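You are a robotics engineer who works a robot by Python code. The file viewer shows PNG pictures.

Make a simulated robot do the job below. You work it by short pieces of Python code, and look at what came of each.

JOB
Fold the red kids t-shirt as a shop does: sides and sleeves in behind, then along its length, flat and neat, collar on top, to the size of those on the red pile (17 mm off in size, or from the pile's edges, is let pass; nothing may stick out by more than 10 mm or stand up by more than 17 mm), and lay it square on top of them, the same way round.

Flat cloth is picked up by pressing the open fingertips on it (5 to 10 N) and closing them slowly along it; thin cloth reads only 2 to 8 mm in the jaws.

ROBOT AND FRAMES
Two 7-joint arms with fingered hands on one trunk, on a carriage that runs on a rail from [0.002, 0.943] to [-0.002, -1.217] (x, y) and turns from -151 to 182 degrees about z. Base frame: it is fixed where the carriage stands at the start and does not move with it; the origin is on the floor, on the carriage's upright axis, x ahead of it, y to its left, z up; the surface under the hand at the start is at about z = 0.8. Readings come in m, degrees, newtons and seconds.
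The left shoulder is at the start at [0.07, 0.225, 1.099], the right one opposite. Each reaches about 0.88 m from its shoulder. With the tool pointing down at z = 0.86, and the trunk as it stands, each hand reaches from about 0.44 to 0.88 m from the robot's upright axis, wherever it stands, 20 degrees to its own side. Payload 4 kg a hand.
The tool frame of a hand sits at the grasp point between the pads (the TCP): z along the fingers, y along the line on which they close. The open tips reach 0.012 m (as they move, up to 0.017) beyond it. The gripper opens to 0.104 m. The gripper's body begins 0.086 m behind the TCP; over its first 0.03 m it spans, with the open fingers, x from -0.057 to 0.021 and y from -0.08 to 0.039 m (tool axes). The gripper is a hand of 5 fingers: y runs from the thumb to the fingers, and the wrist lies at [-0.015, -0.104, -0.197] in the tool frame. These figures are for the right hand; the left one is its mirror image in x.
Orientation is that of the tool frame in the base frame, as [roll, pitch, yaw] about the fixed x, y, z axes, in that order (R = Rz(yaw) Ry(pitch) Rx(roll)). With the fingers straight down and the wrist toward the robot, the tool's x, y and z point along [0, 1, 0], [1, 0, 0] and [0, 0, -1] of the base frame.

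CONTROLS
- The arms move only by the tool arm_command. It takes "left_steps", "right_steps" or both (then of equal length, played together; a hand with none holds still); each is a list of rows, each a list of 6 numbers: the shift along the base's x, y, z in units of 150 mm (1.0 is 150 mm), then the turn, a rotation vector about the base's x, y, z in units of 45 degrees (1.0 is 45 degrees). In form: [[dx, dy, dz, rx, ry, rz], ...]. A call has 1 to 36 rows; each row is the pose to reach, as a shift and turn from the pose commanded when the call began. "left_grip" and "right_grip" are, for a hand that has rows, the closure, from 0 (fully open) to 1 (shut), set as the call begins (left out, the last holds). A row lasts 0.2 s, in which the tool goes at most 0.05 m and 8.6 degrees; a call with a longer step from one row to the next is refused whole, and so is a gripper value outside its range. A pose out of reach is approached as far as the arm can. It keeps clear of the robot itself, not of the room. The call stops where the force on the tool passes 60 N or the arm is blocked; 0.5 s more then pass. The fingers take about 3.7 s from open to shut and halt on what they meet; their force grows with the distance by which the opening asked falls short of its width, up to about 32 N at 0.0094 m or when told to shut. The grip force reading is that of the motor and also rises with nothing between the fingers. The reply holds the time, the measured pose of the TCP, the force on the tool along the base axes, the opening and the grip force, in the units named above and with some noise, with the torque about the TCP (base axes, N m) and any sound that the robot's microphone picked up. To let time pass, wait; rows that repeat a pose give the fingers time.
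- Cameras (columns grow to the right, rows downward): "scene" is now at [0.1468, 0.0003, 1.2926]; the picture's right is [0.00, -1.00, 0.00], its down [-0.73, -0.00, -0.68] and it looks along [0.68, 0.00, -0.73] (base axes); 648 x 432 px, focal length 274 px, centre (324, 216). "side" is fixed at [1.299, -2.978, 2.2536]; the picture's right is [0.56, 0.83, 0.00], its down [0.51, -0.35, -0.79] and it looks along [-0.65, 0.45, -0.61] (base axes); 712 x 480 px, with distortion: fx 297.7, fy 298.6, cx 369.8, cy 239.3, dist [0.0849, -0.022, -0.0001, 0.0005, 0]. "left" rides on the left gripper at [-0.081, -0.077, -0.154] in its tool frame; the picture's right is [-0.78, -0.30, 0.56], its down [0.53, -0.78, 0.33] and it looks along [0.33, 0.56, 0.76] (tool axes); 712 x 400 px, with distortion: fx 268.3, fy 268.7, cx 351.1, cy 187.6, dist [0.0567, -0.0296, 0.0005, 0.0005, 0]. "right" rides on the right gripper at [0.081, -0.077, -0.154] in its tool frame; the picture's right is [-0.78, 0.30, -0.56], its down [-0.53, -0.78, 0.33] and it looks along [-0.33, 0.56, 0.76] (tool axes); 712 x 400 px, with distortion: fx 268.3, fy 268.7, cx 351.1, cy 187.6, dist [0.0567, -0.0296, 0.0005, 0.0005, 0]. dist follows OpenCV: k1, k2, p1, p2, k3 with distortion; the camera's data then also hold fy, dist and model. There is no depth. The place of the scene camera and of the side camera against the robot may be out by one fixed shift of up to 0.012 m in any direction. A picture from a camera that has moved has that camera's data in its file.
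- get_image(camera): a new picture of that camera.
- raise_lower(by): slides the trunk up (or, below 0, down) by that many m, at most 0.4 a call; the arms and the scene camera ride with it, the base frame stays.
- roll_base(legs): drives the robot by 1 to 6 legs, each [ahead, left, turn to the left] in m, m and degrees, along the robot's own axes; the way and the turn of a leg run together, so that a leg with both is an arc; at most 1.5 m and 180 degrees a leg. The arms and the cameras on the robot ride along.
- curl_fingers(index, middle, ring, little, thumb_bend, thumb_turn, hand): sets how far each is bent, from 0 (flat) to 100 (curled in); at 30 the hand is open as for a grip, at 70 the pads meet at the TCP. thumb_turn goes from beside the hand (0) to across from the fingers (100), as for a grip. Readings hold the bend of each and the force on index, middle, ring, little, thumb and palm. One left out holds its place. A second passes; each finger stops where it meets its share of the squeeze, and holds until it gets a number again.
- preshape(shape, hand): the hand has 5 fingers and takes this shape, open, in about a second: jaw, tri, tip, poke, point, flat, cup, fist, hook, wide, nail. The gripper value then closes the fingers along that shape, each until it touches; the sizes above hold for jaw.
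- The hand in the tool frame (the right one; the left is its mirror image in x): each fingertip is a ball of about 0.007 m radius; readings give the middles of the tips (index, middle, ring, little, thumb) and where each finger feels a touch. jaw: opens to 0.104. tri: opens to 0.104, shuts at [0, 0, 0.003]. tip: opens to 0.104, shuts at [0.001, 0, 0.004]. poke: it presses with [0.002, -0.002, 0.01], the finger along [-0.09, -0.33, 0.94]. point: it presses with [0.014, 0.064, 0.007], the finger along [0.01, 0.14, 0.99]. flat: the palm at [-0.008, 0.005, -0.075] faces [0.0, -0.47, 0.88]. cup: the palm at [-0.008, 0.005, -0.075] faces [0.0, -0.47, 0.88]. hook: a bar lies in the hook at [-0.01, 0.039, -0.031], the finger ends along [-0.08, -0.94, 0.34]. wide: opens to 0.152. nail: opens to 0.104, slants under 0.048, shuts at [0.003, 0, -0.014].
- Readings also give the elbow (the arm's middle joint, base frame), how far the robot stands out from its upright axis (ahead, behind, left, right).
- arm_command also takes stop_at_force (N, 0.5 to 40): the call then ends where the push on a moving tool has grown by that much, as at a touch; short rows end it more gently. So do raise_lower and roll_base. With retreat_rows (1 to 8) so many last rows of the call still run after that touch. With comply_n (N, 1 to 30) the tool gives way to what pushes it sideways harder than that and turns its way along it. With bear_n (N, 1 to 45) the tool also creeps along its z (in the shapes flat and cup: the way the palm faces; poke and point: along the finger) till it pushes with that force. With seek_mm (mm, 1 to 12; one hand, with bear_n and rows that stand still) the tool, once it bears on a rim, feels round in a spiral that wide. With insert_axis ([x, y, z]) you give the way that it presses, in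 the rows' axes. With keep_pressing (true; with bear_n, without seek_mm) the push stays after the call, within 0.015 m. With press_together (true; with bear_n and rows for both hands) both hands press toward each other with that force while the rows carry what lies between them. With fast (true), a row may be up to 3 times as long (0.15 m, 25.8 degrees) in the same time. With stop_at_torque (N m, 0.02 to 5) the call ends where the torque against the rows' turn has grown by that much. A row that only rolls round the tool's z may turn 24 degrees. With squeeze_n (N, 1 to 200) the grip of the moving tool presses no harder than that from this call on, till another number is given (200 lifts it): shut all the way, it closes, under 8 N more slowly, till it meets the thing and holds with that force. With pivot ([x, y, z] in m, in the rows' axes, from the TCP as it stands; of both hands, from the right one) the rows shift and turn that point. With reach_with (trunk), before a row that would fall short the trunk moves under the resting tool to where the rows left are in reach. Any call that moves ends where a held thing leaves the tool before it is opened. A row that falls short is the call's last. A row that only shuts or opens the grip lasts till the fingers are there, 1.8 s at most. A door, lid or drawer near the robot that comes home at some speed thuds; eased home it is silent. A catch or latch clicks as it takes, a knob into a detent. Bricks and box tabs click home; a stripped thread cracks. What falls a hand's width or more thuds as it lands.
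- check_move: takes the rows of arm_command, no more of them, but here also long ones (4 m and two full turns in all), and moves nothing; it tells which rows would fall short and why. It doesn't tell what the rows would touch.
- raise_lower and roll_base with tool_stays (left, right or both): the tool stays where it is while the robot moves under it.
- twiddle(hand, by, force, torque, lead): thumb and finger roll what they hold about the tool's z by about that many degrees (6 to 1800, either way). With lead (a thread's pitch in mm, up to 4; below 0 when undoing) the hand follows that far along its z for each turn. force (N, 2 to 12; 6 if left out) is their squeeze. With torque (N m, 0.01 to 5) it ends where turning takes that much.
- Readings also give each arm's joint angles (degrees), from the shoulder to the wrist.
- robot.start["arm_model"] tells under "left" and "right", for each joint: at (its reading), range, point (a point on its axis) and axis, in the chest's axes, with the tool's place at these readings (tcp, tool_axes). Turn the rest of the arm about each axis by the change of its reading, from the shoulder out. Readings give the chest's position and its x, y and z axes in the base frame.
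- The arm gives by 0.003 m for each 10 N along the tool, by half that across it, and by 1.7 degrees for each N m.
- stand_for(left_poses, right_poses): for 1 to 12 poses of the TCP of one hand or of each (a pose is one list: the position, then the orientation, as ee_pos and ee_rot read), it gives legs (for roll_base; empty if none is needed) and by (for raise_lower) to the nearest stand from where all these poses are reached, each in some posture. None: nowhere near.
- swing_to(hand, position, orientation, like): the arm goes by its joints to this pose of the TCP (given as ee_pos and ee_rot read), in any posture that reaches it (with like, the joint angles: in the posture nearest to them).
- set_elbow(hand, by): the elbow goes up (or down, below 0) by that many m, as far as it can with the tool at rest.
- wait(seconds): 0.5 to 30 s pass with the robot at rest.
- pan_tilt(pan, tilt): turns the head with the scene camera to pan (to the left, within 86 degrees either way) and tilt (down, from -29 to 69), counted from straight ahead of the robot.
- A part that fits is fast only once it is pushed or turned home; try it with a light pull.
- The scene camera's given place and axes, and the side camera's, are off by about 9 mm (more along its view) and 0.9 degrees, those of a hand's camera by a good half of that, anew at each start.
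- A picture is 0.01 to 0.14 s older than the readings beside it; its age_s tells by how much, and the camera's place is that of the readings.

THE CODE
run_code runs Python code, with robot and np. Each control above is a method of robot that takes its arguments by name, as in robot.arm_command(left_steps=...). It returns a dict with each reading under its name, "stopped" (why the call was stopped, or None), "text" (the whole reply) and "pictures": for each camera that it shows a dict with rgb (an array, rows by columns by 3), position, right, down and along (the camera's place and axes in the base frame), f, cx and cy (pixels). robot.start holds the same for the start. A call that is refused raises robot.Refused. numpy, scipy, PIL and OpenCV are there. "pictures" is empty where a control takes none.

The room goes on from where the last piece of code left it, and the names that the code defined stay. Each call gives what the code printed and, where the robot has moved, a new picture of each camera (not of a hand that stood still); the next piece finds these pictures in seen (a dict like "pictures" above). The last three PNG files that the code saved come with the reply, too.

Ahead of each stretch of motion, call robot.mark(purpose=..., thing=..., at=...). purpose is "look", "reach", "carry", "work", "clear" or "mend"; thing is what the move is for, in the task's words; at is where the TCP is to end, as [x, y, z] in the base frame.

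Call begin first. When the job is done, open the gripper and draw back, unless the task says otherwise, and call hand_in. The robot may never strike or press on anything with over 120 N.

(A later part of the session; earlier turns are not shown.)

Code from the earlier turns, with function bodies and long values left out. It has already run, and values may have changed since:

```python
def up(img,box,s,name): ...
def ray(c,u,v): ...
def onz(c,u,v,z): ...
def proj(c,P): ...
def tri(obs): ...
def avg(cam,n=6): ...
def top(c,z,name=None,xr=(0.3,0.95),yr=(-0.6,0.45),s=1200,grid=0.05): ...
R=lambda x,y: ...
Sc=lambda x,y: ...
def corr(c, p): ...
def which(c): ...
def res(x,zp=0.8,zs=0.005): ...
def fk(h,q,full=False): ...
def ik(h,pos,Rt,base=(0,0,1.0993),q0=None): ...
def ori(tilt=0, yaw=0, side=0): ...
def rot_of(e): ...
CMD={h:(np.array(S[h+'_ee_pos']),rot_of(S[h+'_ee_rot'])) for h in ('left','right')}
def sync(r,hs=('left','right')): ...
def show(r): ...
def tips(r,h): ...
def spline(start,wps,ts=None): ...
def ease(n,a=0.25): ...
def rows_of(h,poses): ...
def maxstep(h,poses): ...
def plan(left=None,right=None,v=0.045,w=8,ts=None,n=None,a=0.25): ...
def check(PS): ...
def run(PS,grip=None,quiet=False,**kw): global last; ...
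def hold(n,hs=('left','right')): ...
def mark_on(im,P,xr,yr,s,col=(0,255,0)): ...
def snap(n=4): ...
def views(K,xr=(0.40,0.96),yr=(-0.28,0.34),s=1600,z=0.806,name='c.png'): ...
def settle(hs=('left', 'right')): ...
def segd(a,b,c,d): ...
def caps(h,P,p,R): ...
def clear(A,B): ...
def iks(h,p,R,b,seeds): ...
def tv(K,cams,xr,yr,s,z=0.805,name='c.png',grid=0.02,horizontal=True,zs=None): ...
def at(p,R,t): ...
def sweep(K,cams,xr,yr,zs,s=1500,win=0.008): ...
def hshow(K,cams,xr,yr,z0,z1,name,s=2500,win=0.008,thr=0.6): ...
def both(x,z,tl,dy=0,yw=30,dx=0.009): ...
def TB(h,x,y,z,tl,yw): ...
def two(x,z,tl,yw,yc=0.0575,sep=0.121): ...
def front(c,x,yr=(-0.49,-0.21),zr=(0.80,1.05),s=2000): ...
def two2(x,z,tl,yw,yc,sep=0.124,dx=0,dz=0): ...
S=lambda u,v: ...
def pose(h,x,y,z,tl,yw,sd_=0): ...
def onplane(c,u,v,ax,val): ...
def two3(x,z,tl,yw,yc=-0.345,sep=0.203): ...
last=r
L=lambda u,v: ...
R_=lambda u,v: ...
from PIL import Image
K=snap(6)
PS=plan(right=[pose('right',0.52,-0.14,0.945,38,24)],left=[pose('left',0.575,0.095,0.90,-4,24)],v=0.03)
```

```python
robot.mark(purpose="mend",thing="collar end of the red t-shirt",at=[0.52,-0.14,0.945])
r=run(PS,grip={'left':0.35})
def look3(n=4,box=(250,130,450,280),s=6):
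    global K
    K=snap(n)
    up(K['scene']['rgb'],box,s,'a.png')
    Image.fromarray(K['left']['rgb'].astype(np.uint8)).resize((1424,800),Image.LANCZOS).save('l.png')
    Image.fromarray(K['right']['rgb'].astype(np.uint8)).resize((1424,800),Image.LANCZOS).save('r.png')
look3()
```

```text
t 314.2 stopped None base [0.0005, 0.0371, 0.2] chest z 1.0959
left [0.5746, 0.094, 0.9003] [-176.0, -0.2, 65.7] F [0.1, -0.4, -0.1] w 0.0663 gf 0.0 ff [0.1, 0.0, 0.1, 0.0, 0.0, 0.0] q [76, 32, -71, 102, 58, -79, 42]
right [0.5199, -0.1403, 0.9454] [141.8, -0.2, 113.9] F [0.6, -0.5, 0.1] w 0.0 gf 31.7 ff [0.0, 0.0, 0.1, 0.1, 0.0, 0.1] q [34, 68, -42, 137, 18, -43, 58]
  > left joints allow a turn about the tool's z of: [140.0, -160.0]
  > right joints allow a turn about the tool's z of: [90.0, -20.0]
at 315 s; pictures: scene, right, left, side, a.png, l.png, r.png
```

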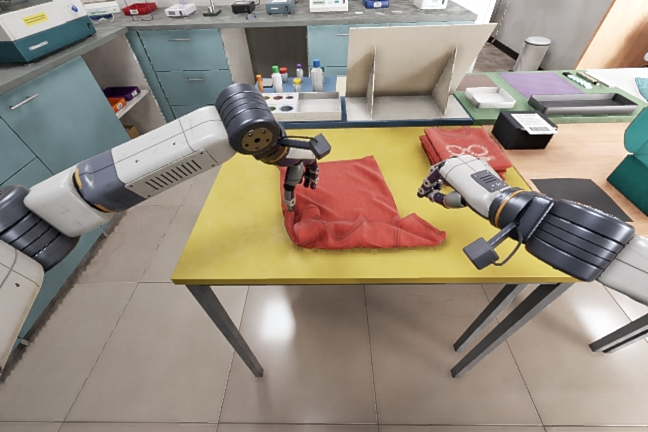

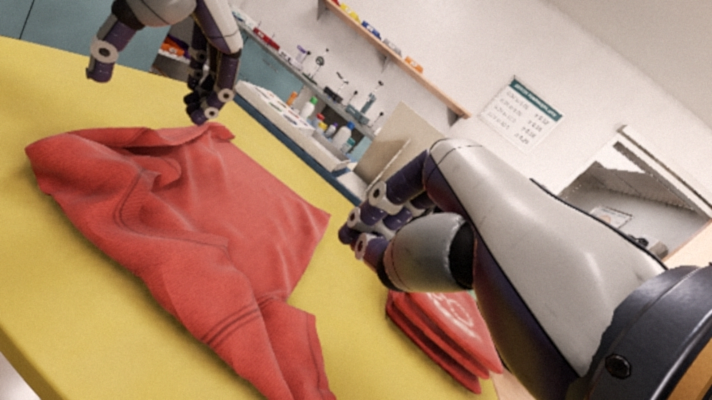

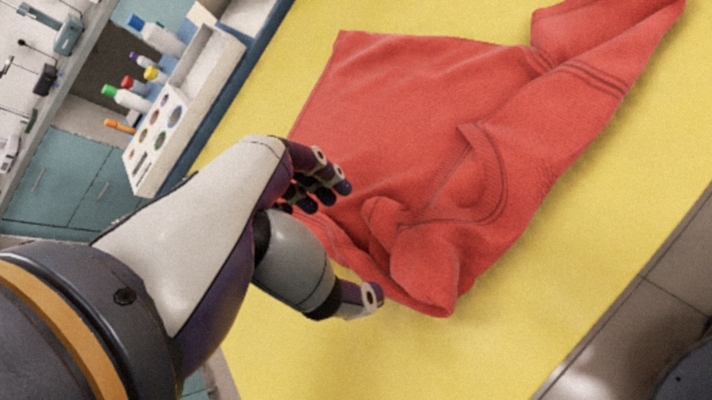

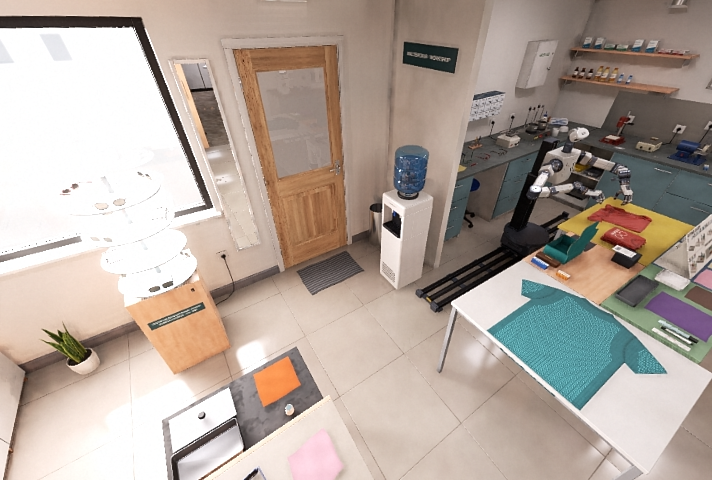

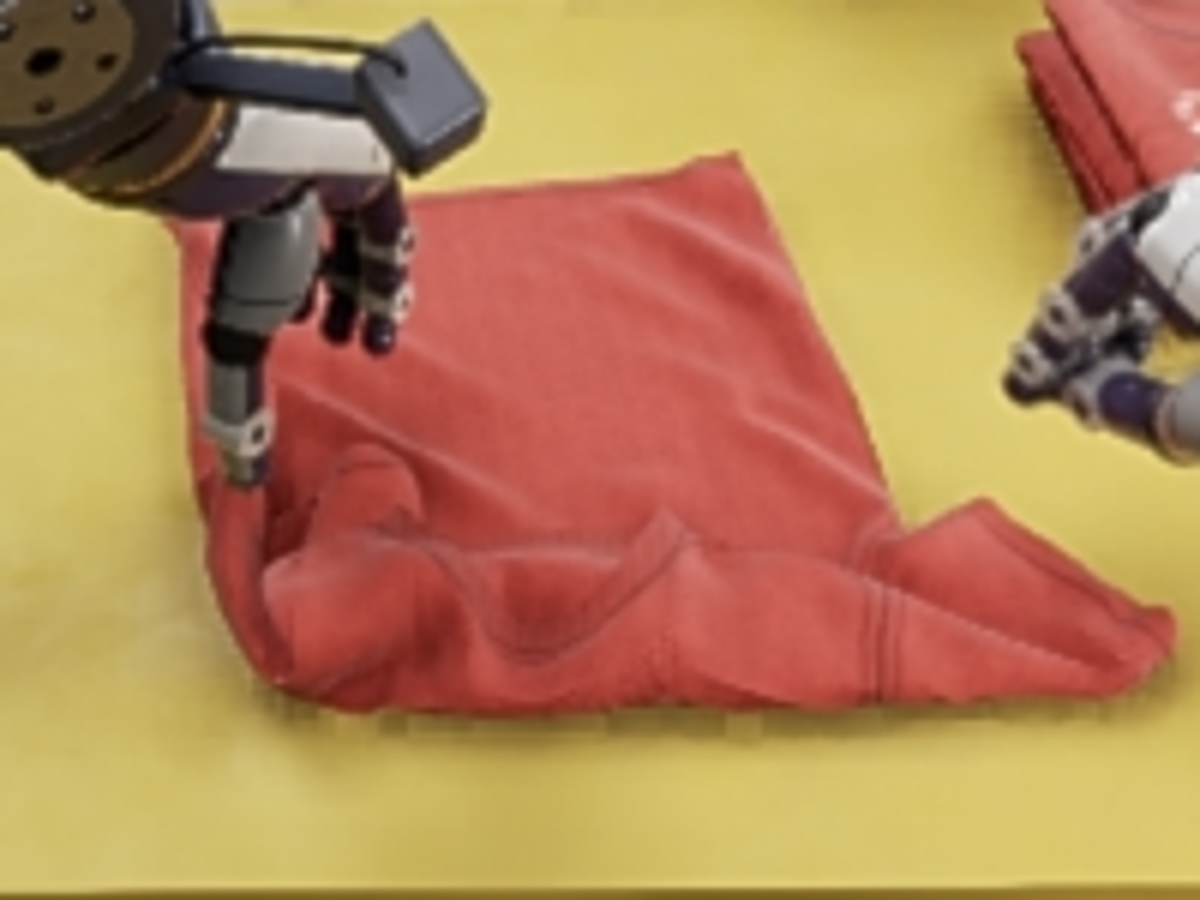

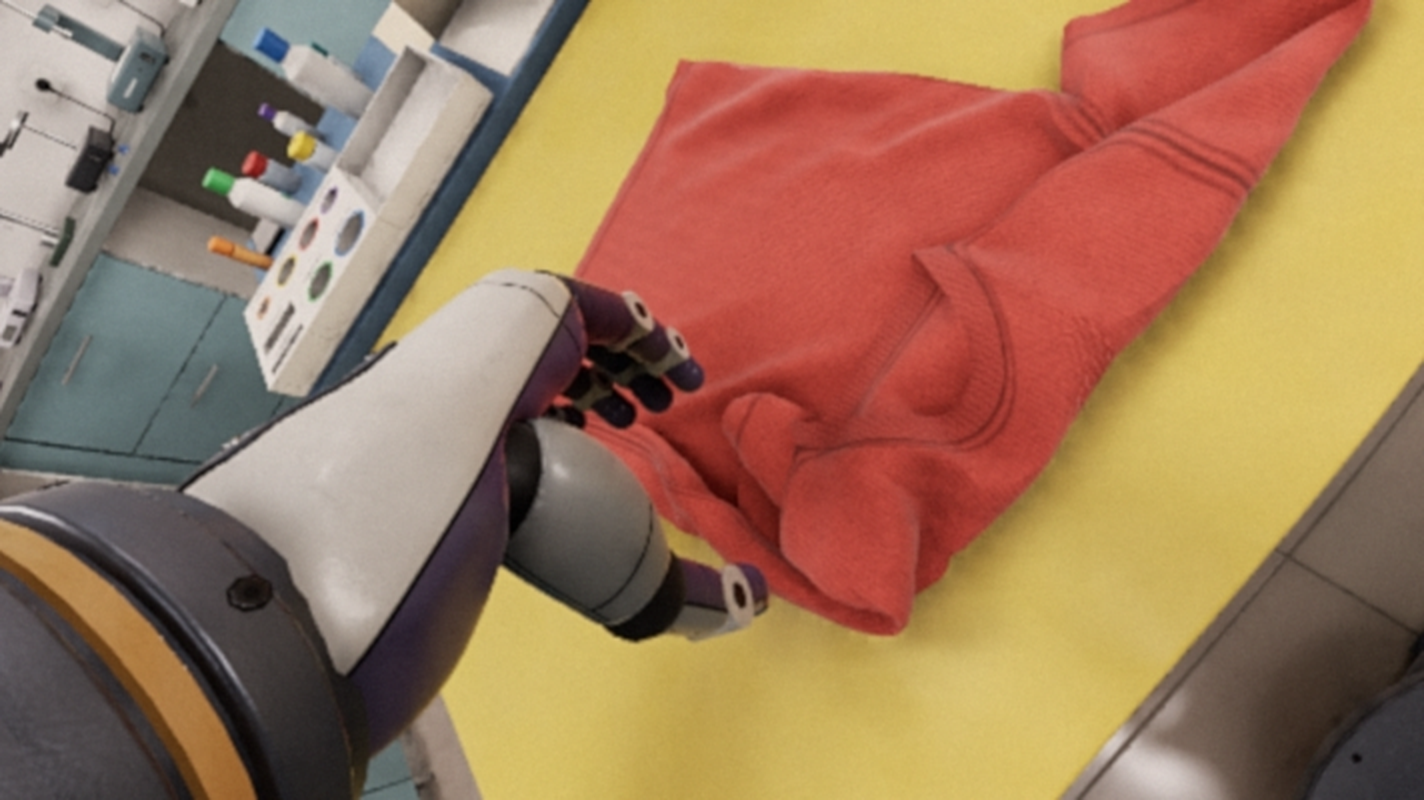

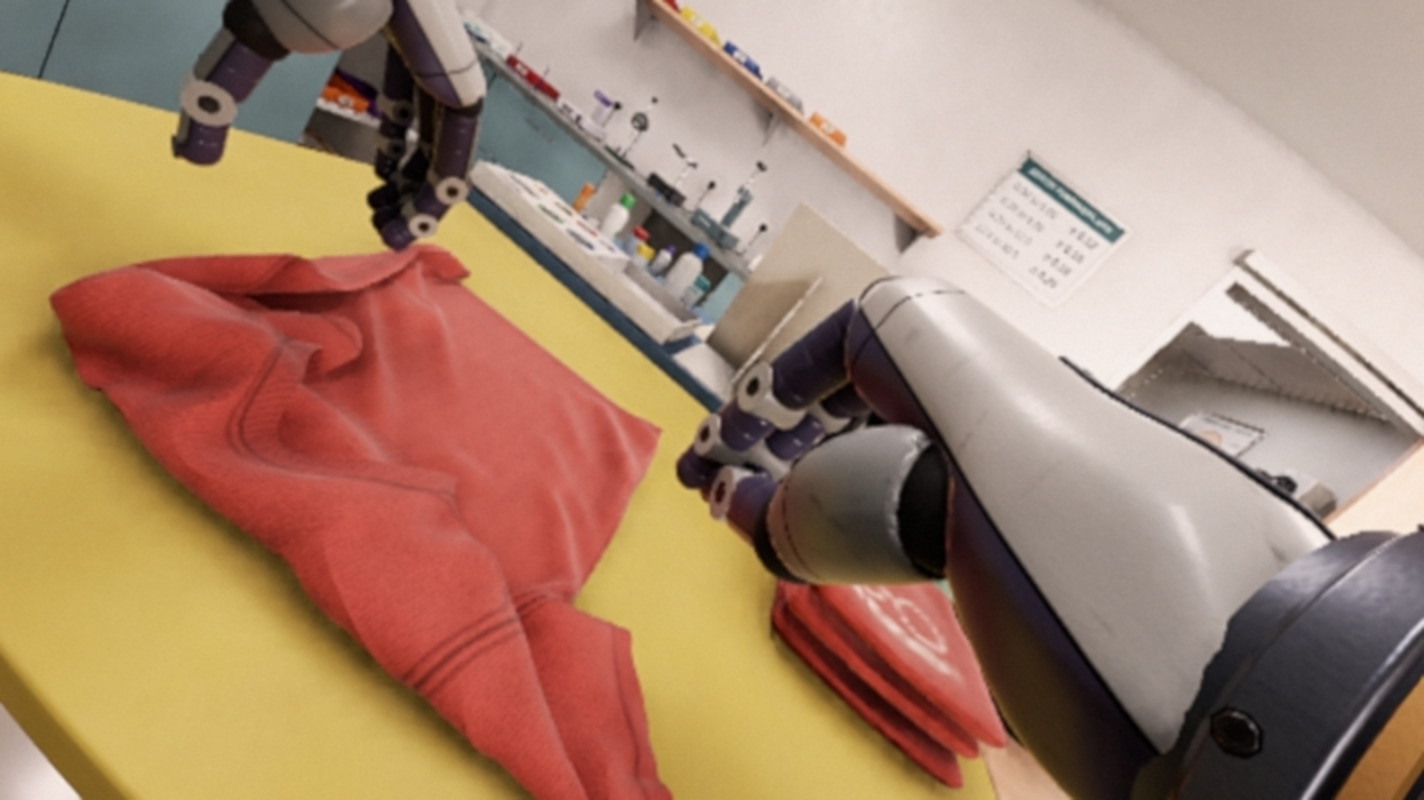

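```python
K=snap(6)
# manual correspondences
pts={
 'right neck tip':[('scene',250+665/6,130+510/6),('left',912/2,253/2),('right',457/2,480/2)],
 'left neck tip':[('scene',250+408/6,130+510/6),('left',803/2,420/2),('right',322/2,347/2)],
 'left shoulder seam':[('scene',250+378/6,130+527/6),('left',797/2,452/2),('right',281/2,342/2)],
 'armhole top R':[('scene',250+885/6,130+585/6),('left',1135/2,128/2),('right',517/2,613/2)],
 'left sleeve tip':[('scene',250+360/6,130+445/6),('left',727/2,408/2),('right',358/2,330/2)],
 'cuff low R':[('scene',250+985/6,130+498/6),('left',1067/2,22/2),('right',628/2,630/2)],
 'hem R':[('scene',250+738/6,130+152/6),('left',682/2,61/2),('right',660/2,430/2)],
 'corner L':[('scene',250+280/6,130+685/6),('left',903/2,630/2),('right',52/2,297/2)],
 'neck V':[('scene',250+525/6,130+662/6),('left',990/2,430/2),('right',237/2,440/2)],
 'armpit R':[('scene',250+900/6,130+530/6),('left',1062/2,92/2),('right',574/2,601/2)],
}
for k,v in pts.items():
    print(k, tri([(K[c],u,w) for c,u,w in v]))
Z,Q=hshow(K,['scene','left'],(0.48,0.68),(-0.16,0.16),0.80,0.86,'h.png',s=2500)
tv(K,['scene','left'],(0.42,0.9),(-0.28,0.22),1500,z=0.81,name='t.png');
```

```text
right neck tip (array([ 0.60402024, -0.04153558,  0.80834148]), [array([-0.7, -0.1]), array([ 0.4, -3.2]), array([-2.1,  0.9])])
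left neck tip (array([0.59007681, 0.05854201, 0.8256254 ]), [array([ 0.2, -0.3]), array([-0.8, -2.2]), array([-3.5,  0. ])])
left shoulder seam (array([0.58444134, 0.07229862, 0.81934737]), [array([-0.6,  0.6]), array([ 0.6, -2.1]), array([ 0.2, -0.8])])
armhole top R (array([ 0.55195871, -0.11863615,  0.81958492]), [array([-0.4,  0.1]), array([-0. , -3.5]), array([-2.3,  1.1])])
left sleeve tip (array([0.63551358, 0.07884106, 0.81653252]), [array([ 0.4, -0. ]), array([-1.3, -2.4]), array([-3.4, -0.2])])
cuff low R (array([ 0.61161912, -0.17173522,  0.80499767]), [array([-0.7, -0.2]), array([ 0.5, -2.4]), array([-1.1,  1.6])])
hem R (array([ 0.84246788, -0.09910456,  0.81512469]), [array([-0.7,  0.2]), array([-0.3, -2.6]), array([-0.6,  0.6])])
corner L (array([0.50409909, 0.10158304, 0.8270894 ]), [array([ 0.5, -0.4]), array([-1.5, -0.5]), array([-3.3,  0.1])])
neck V (array([0.52305643, 0.01678715, 0.81687045]), [array([-0.5, -1.1]), array([ 1.1, -0.4]), array([-2.2,  1.9])])
armpit R (array([ 0.59149701, -0.13492432,  0.80937702]), [array([ 0.2, -0.6]), array([-0.3, -3.4]), array([-4. ,  1.6])])
at 315 s; pictures: h.png, t.png
```

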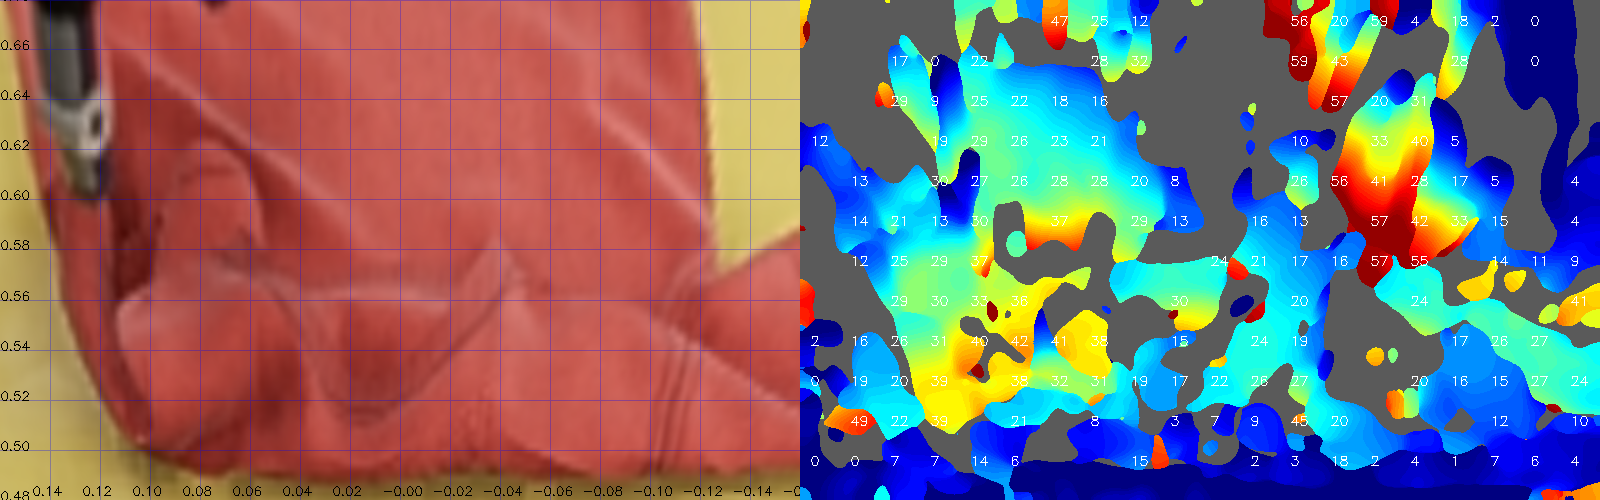

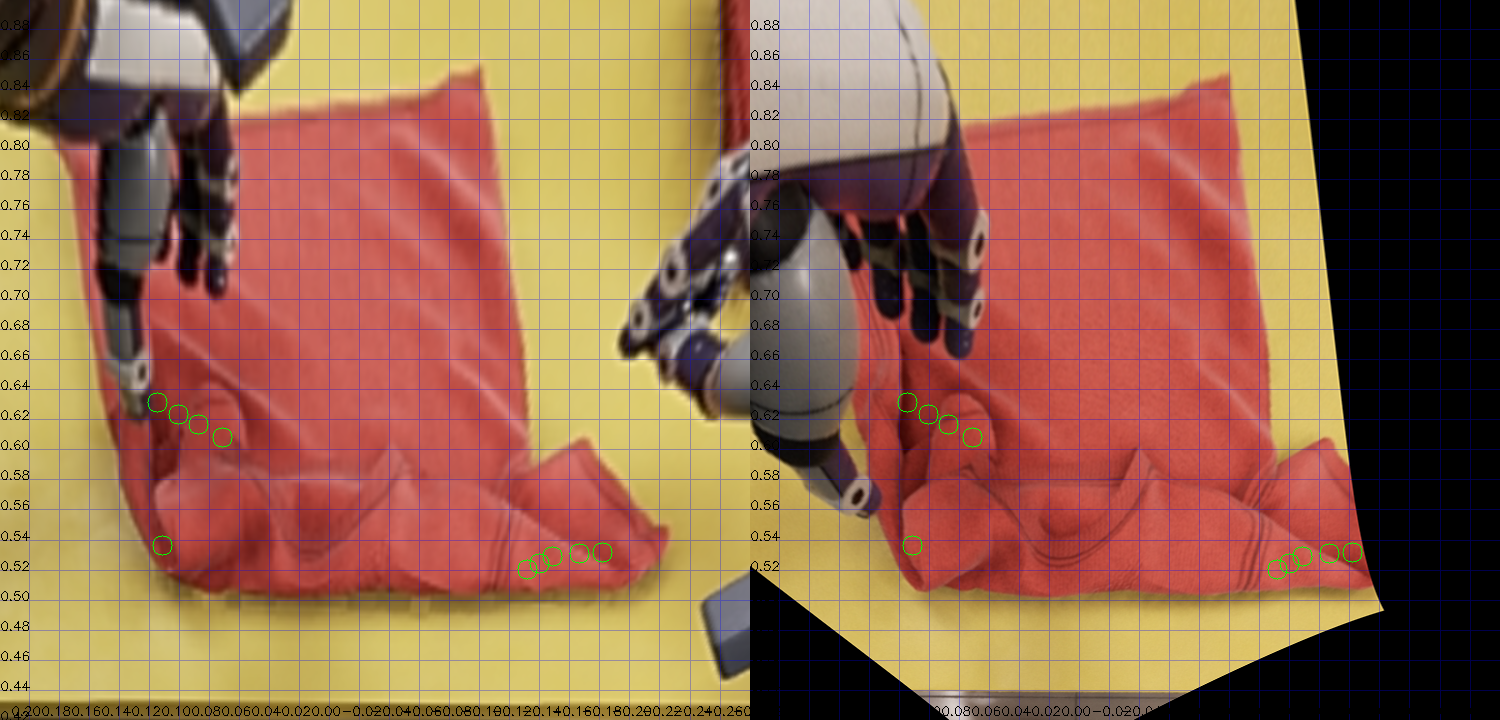

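```python
print(last['right_fingertips'],last['left_fingertips'])
up(K['left']['rgb'],(430,10,690,190),5,'a.png')
up(K['right']['rgb'],(130,160,340,400),5,'b.png')
```

```text
[[0.0074, 0.0012, 0.0051], [-0.0108, 0.0021, 0.0052], [-0.0285, -0.0001, -0.0001], [-0.0427, 0.002, -0.012], [-0.0014, 0.0037, 0.0023]] [[-0.0062, 0.0404, 0.0041], [0.0117, 0.0413, 0.0036], [0.0264, 0.0417, -0.0004], [0.0427, 0.0429, -0.0128], [0.0002, -0.0423, 0.003]]
at 315 s; pictures: a.png, b.png
```

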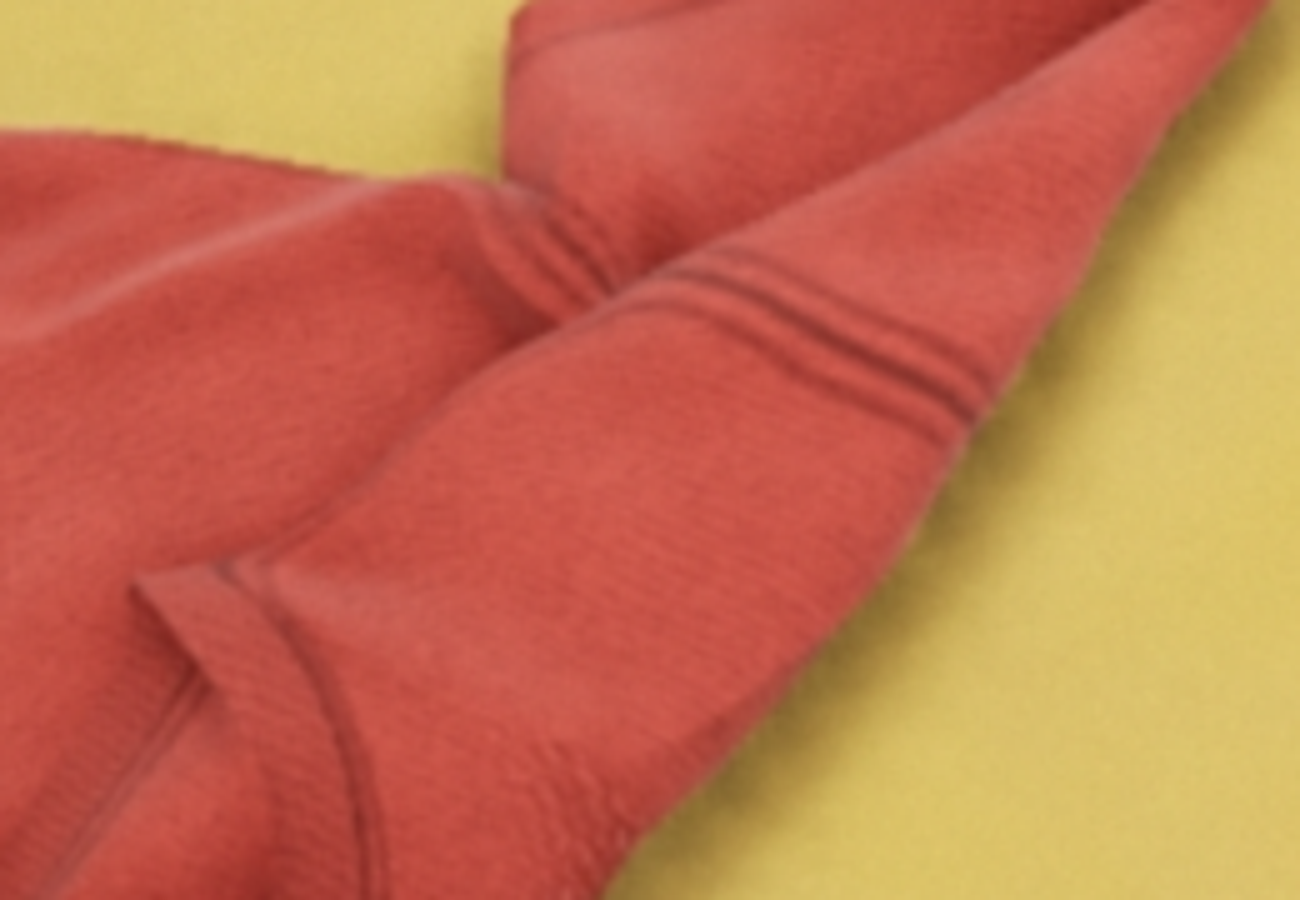

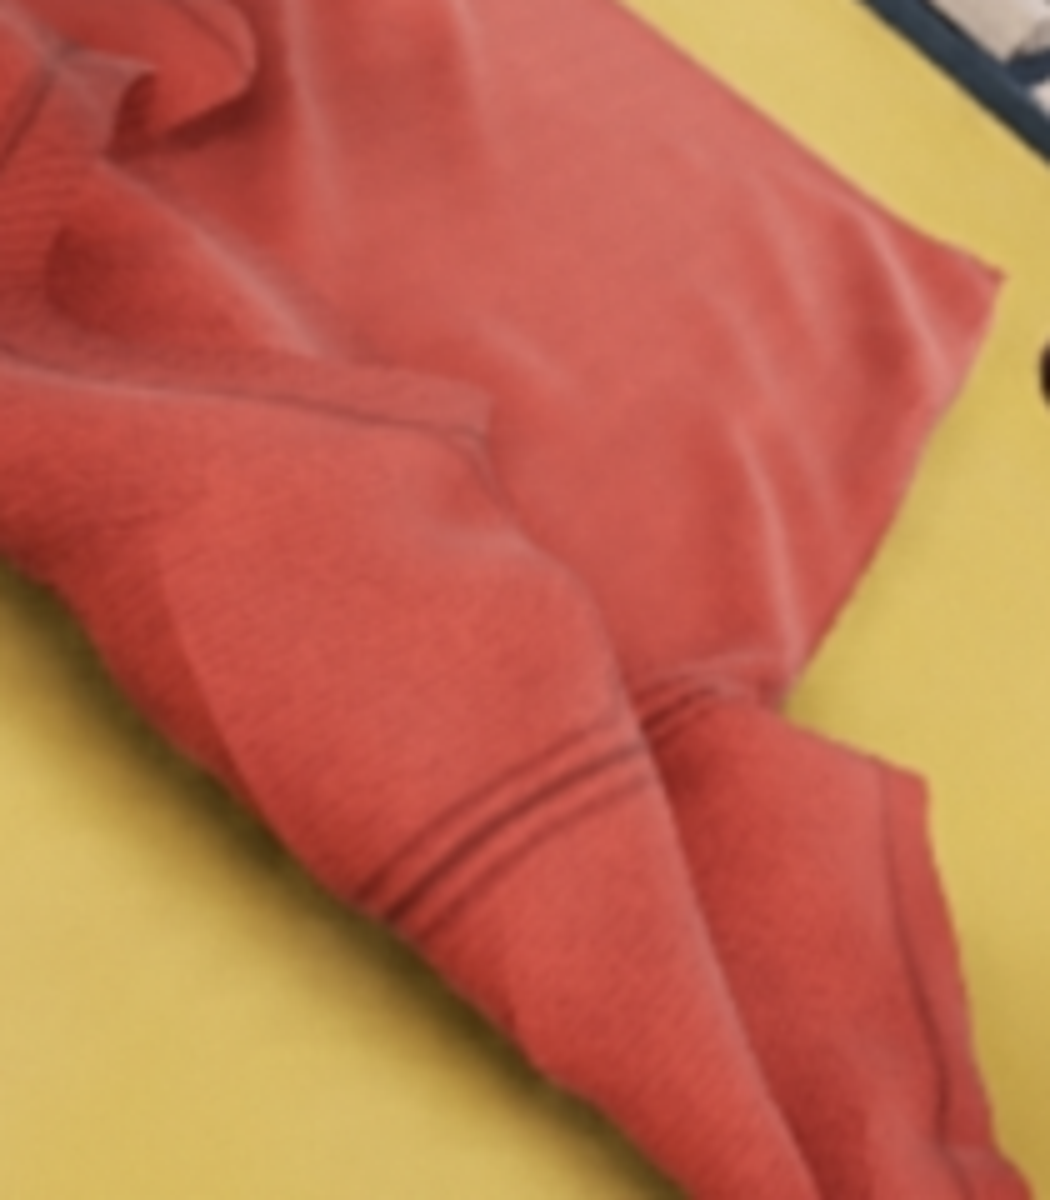

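```python
def armclear(PS,r=None):
    r=r or last
    b=r['base_pose'] if 'base_pose' in r else None
    return b
print([k for k in last.keys()])
def FT(h,x,y,z,tl,yw,op=0.083,sd_=0):
    m=1 if h=='right' else -1
    return at((x,y,z),ori(tl,m*yw,m*sd_),(-0.0025*m,op/2+0.0075,0.004))
W=[FT('right',0.595,-0.112,0.88,5,8),FT('right',0.590,-0.107,0.825,-6,2),FT('right',0.578,-0.107,0.8135,-6,2),FT('right',0.535,-0.107,0.8135,-6,2)]
PS=plan(right=W,v=0.03)
check(PS)
```

```text
['stopped', 'text', 't', 'left_ee_pos', 'left_ee_rot', 'left_wrist_force', 'left_torque', 'left_width', 'left_grasp_force', 'left_shape', 'left_bend', 'left_finger forces', 'left_fingertips', 'left_joint angles', 'left_elbow', 'right_ee_pos', 'right_ee_rot', 'right_wrist_force', 'right_torque', 'right_width', 'right_grasp_force', 'right_shape', 'right_bend', 'right_finger forces', 'right_fingertips', 'right_joint angles', 'right_elbow', "left joints allow a turn about the tool's z of", "right joints allow a turn about the tool's z of", 'trunk travel left (down, up)', 'robot x, y, heading', 'stands out', 'chest position', 'chest axes', 'head pan, tilt', 'pictures']
11 rows: every row is in reach
right fingertips at the last pose, as now bent (base frame): [[0.489, -0.098, 0.818], [0.49, -0.118, 0.818], [0.492, -0.134, 0.822], [0.495, -0.149, 0.834], [0.489, -0.108, 0.822]]
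at 315 s; pictures: scene, side
```

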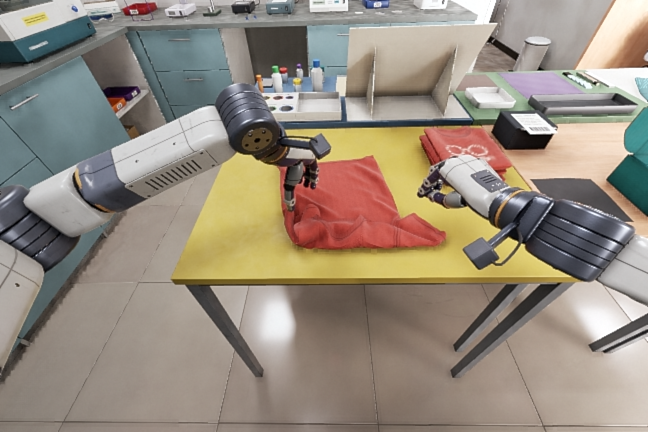

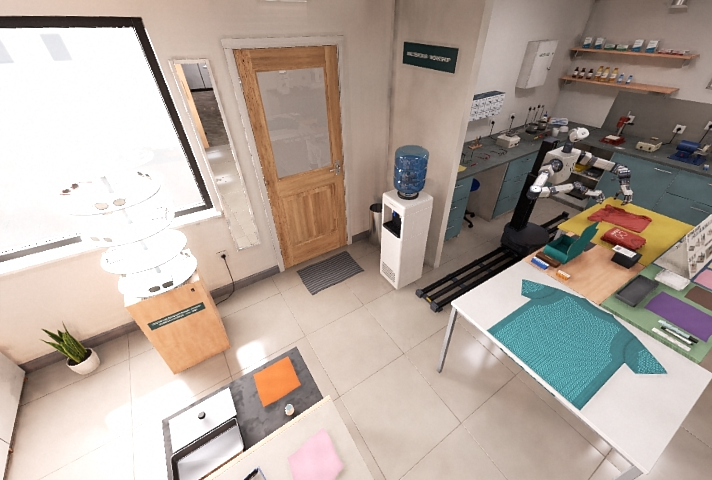

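```python
def armclear(PS,step=2):
    bx,by,hd=last['robot x, y, heading'];base=(by,hd,last['chest position'][2])
    n=len(list(PS.values())[0]);q={h:np.array(last[h+'_joint angles'],float) for h in ('left','right')};out=[]
    for i in list(range(0,n,step))+[n-1]:
        C={}
        for h in ('left','right'):
            p,R=PS[h][i] if h in PS else CMD[h]
            q[h],e,P=ik(h,p,R,base,q[h]);C[h]=caps(h,P,p,R)
        out.append(round(clear(C['left'],C['right']),3))
    return out
PS=plan(right=W,n=22,ts=[0,0.4,0.65,0.76,1.0])
print(armclear(PS), maxstep('right',PS['right']))
if min(armclear(PS))>0.012:
    robot.mark(purpose="mend",thing="flopped right shoulder of the red t-shirt",at=[0.486,-0.108,0.823])
    r=run(PS,grip={'right':0.2})
    print(tips(r,'right').round(4))
    look3()
```

```text
[np.float64(0.158), np.float64(0.152), np.float64(0.117), np.float64(0.083), np.float64(0.06), np.float64(0.047), np.float64(0.046), np.float64(0.056), np.float64(0.06), np.float64(0.065), np.float64(0.07), np.float64(0.071)] (np.float64(0.011605922090142752), np.float64(5.341341414137425))
t 319.9 stopped None base [0.0005, 0.0371, 0.2] chest z 1.0963
left [0.5749, 0.0945, 0.8999] [-176.0, -0.2, 65.7] F [0.1, -0.4, 0.0] w 0.0663 gf 0.1 ff [0.0, 0.1, 0.0, 0.1, 0.1, 0.0] q [76, 32, -71, 102, 58, -79, 42]
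right [0.4873, -0.1062, 0.8226] [-174.4, -0.2, 91.8] F [0.7, -0.4, 0.2] w 0.0837 gf 0.2 ff [0.0, 0.1, 0.0, 0.0, 0.0, 0.1] q [50, 42, -56, 124, 39, -95, 62]
  > right joints allow a turn about the tool's z of: [100.0, -230.0]
[[ 0.5357 -0.0984  0.8137]
 [ 0.5363 -0.1156  0.8138]
 [ 0.5363 -0.1332  0.8179]
 [ 0.54   -0.1473  0.832 ]
 [ 0.4387 -0.108   0.8239]]
at 320 s; pictures: scene, right, side, a.png, l.png, r.png
```

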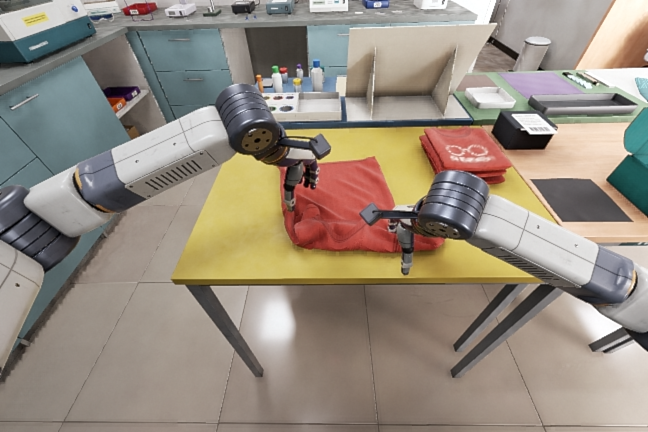

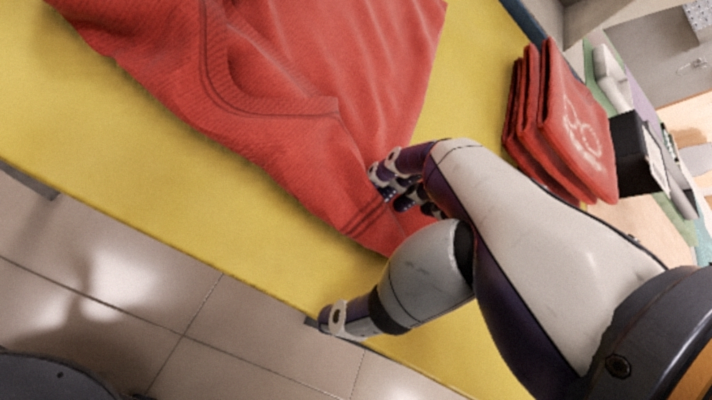

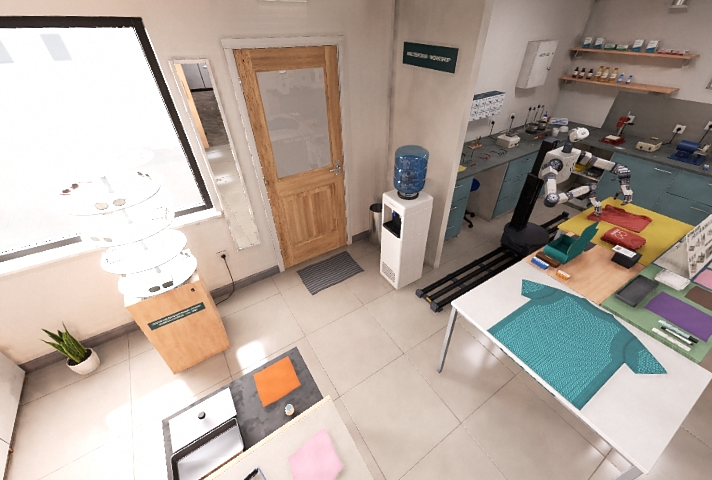

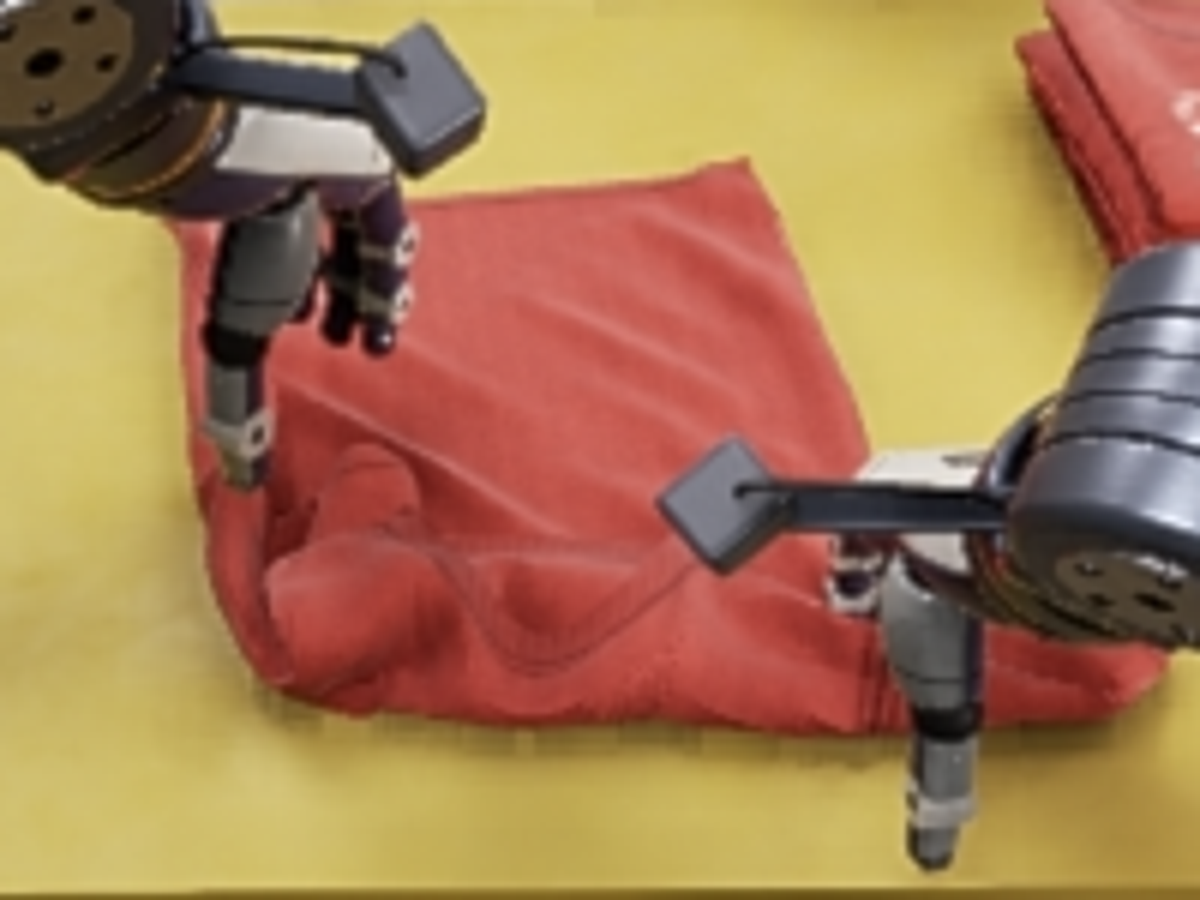

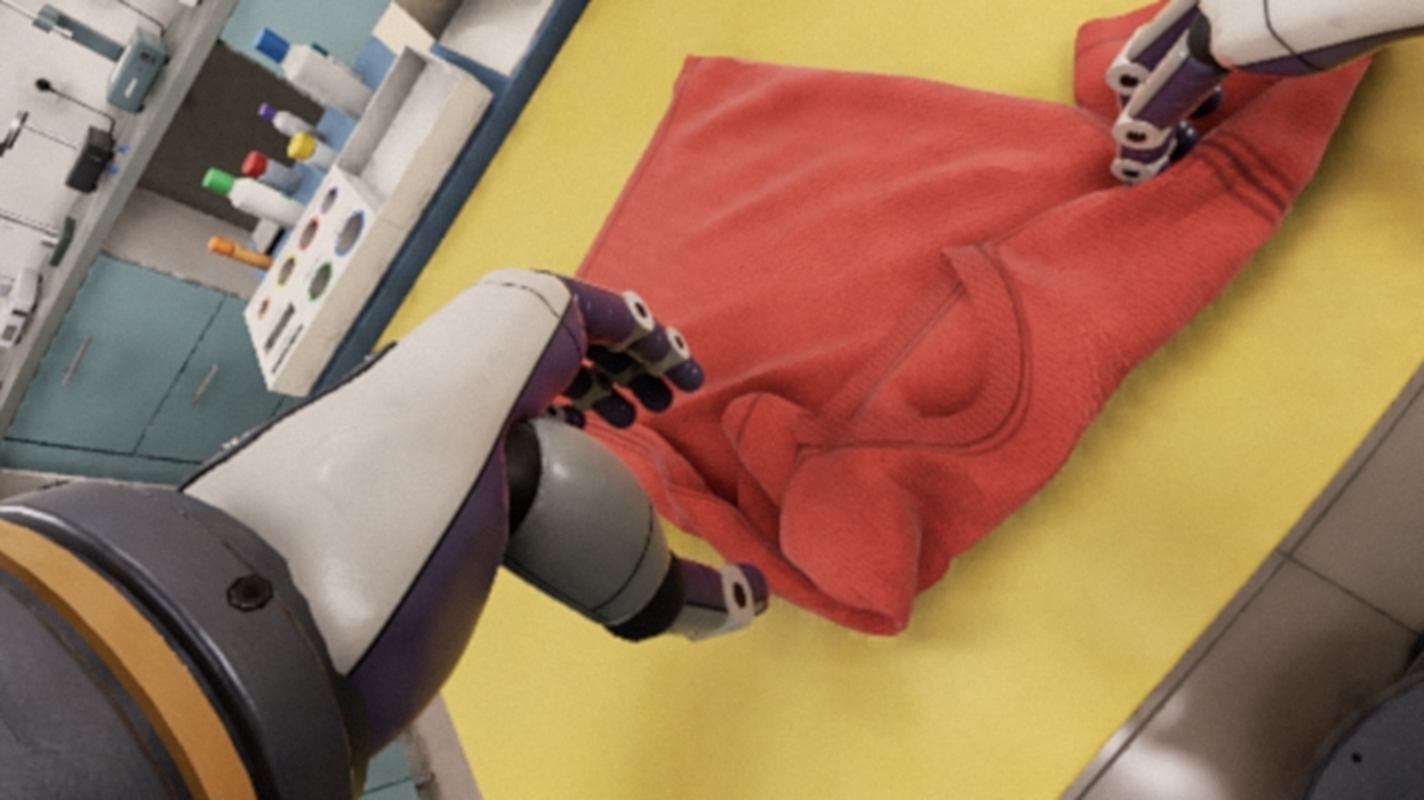

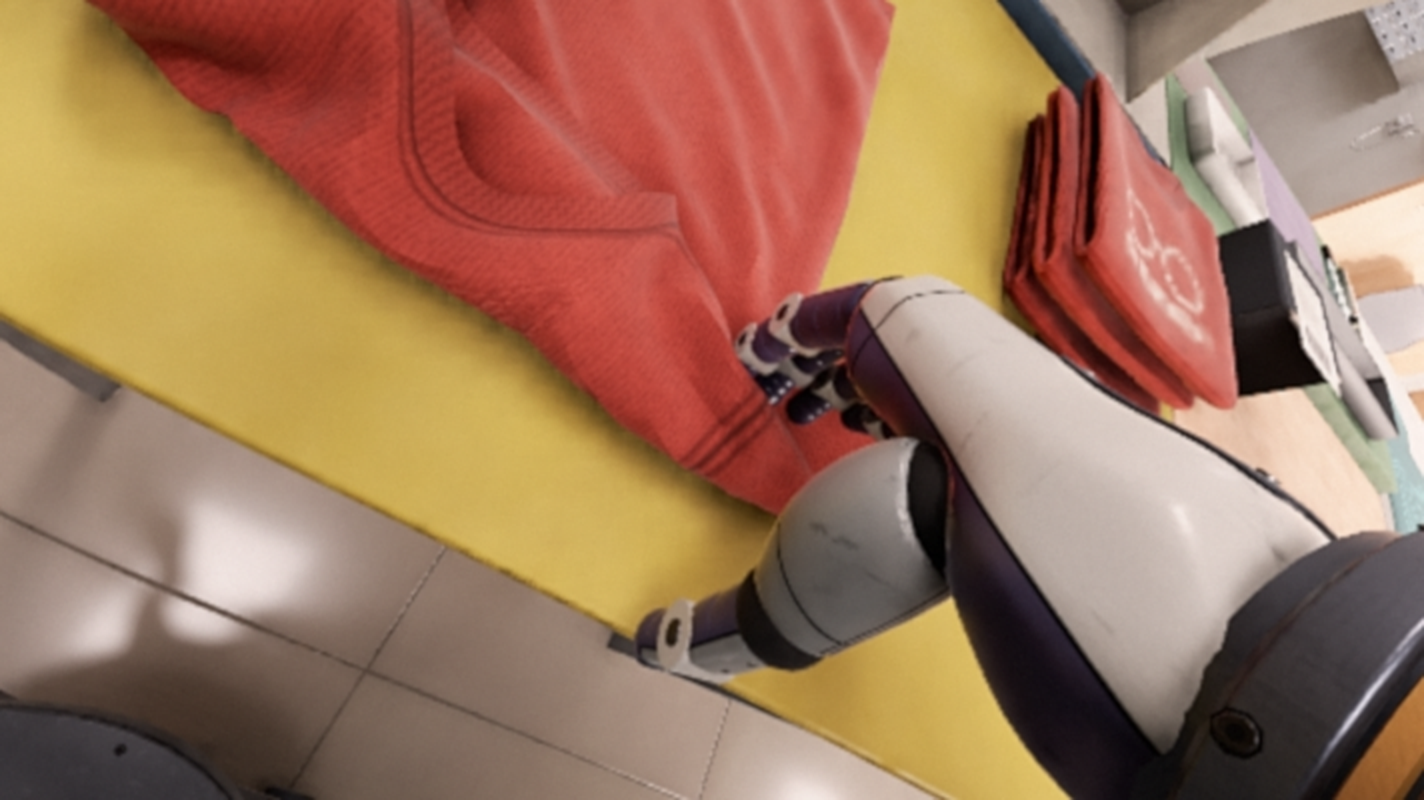

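```python
p,R=CMD['right']
zs=np.interp(np.arange(1,18),[0,4,8,13,17],[p[2],p[2]-0.001,p[2]+0.007,0.842,0.843])
PS={'right':[(np.array([p[0]+0.002*i/16,p[1],z]),R) for i,z in enumerate(zs)]}
r=run(PS,grip=1)
print(tips(r,'right').round(4))
look3()
```

```text
t 326.9 stopped None base [0.0005, 0.0371, 0.2] chest z 1.0963
left [0.5749, 0.0945, 0.8999] [-176.0, -0.2, 65.7] F [0.0, -0.3, -0.1] w 0.0663 gf 0.1 ff [0.0, 0.0, 0.0, 0.0, 0.0, 0.1] q [76, 32, -71, 102, 58, -79, 42]
right [0.4885, -0.1065, 0.8428] [-174.4, -0.2, 91.8] F [0.6, -0.3, 0.0] w 0.0 gf 32.1 ff [0.1, 0.0, 0.1, 0.1, 0.0, 0.0] q [52, 42, -55, 124, 41, -97, 62]
  > right joints allow a turn about the tool's z of: [100.0, -230.0]
[[ 0.4911 -0.0994  0.8389]
 [ 0.4895 -0.1166  0.8374]
 [ 0.4893 -0.1347  0.8425]
 [ 0.4932 -0.149   0.8537]
 [ 0.4811 -0.1078  0.8412]]
at 327 s; pictures: scene, right, side, a.png, l.png, r.png
```

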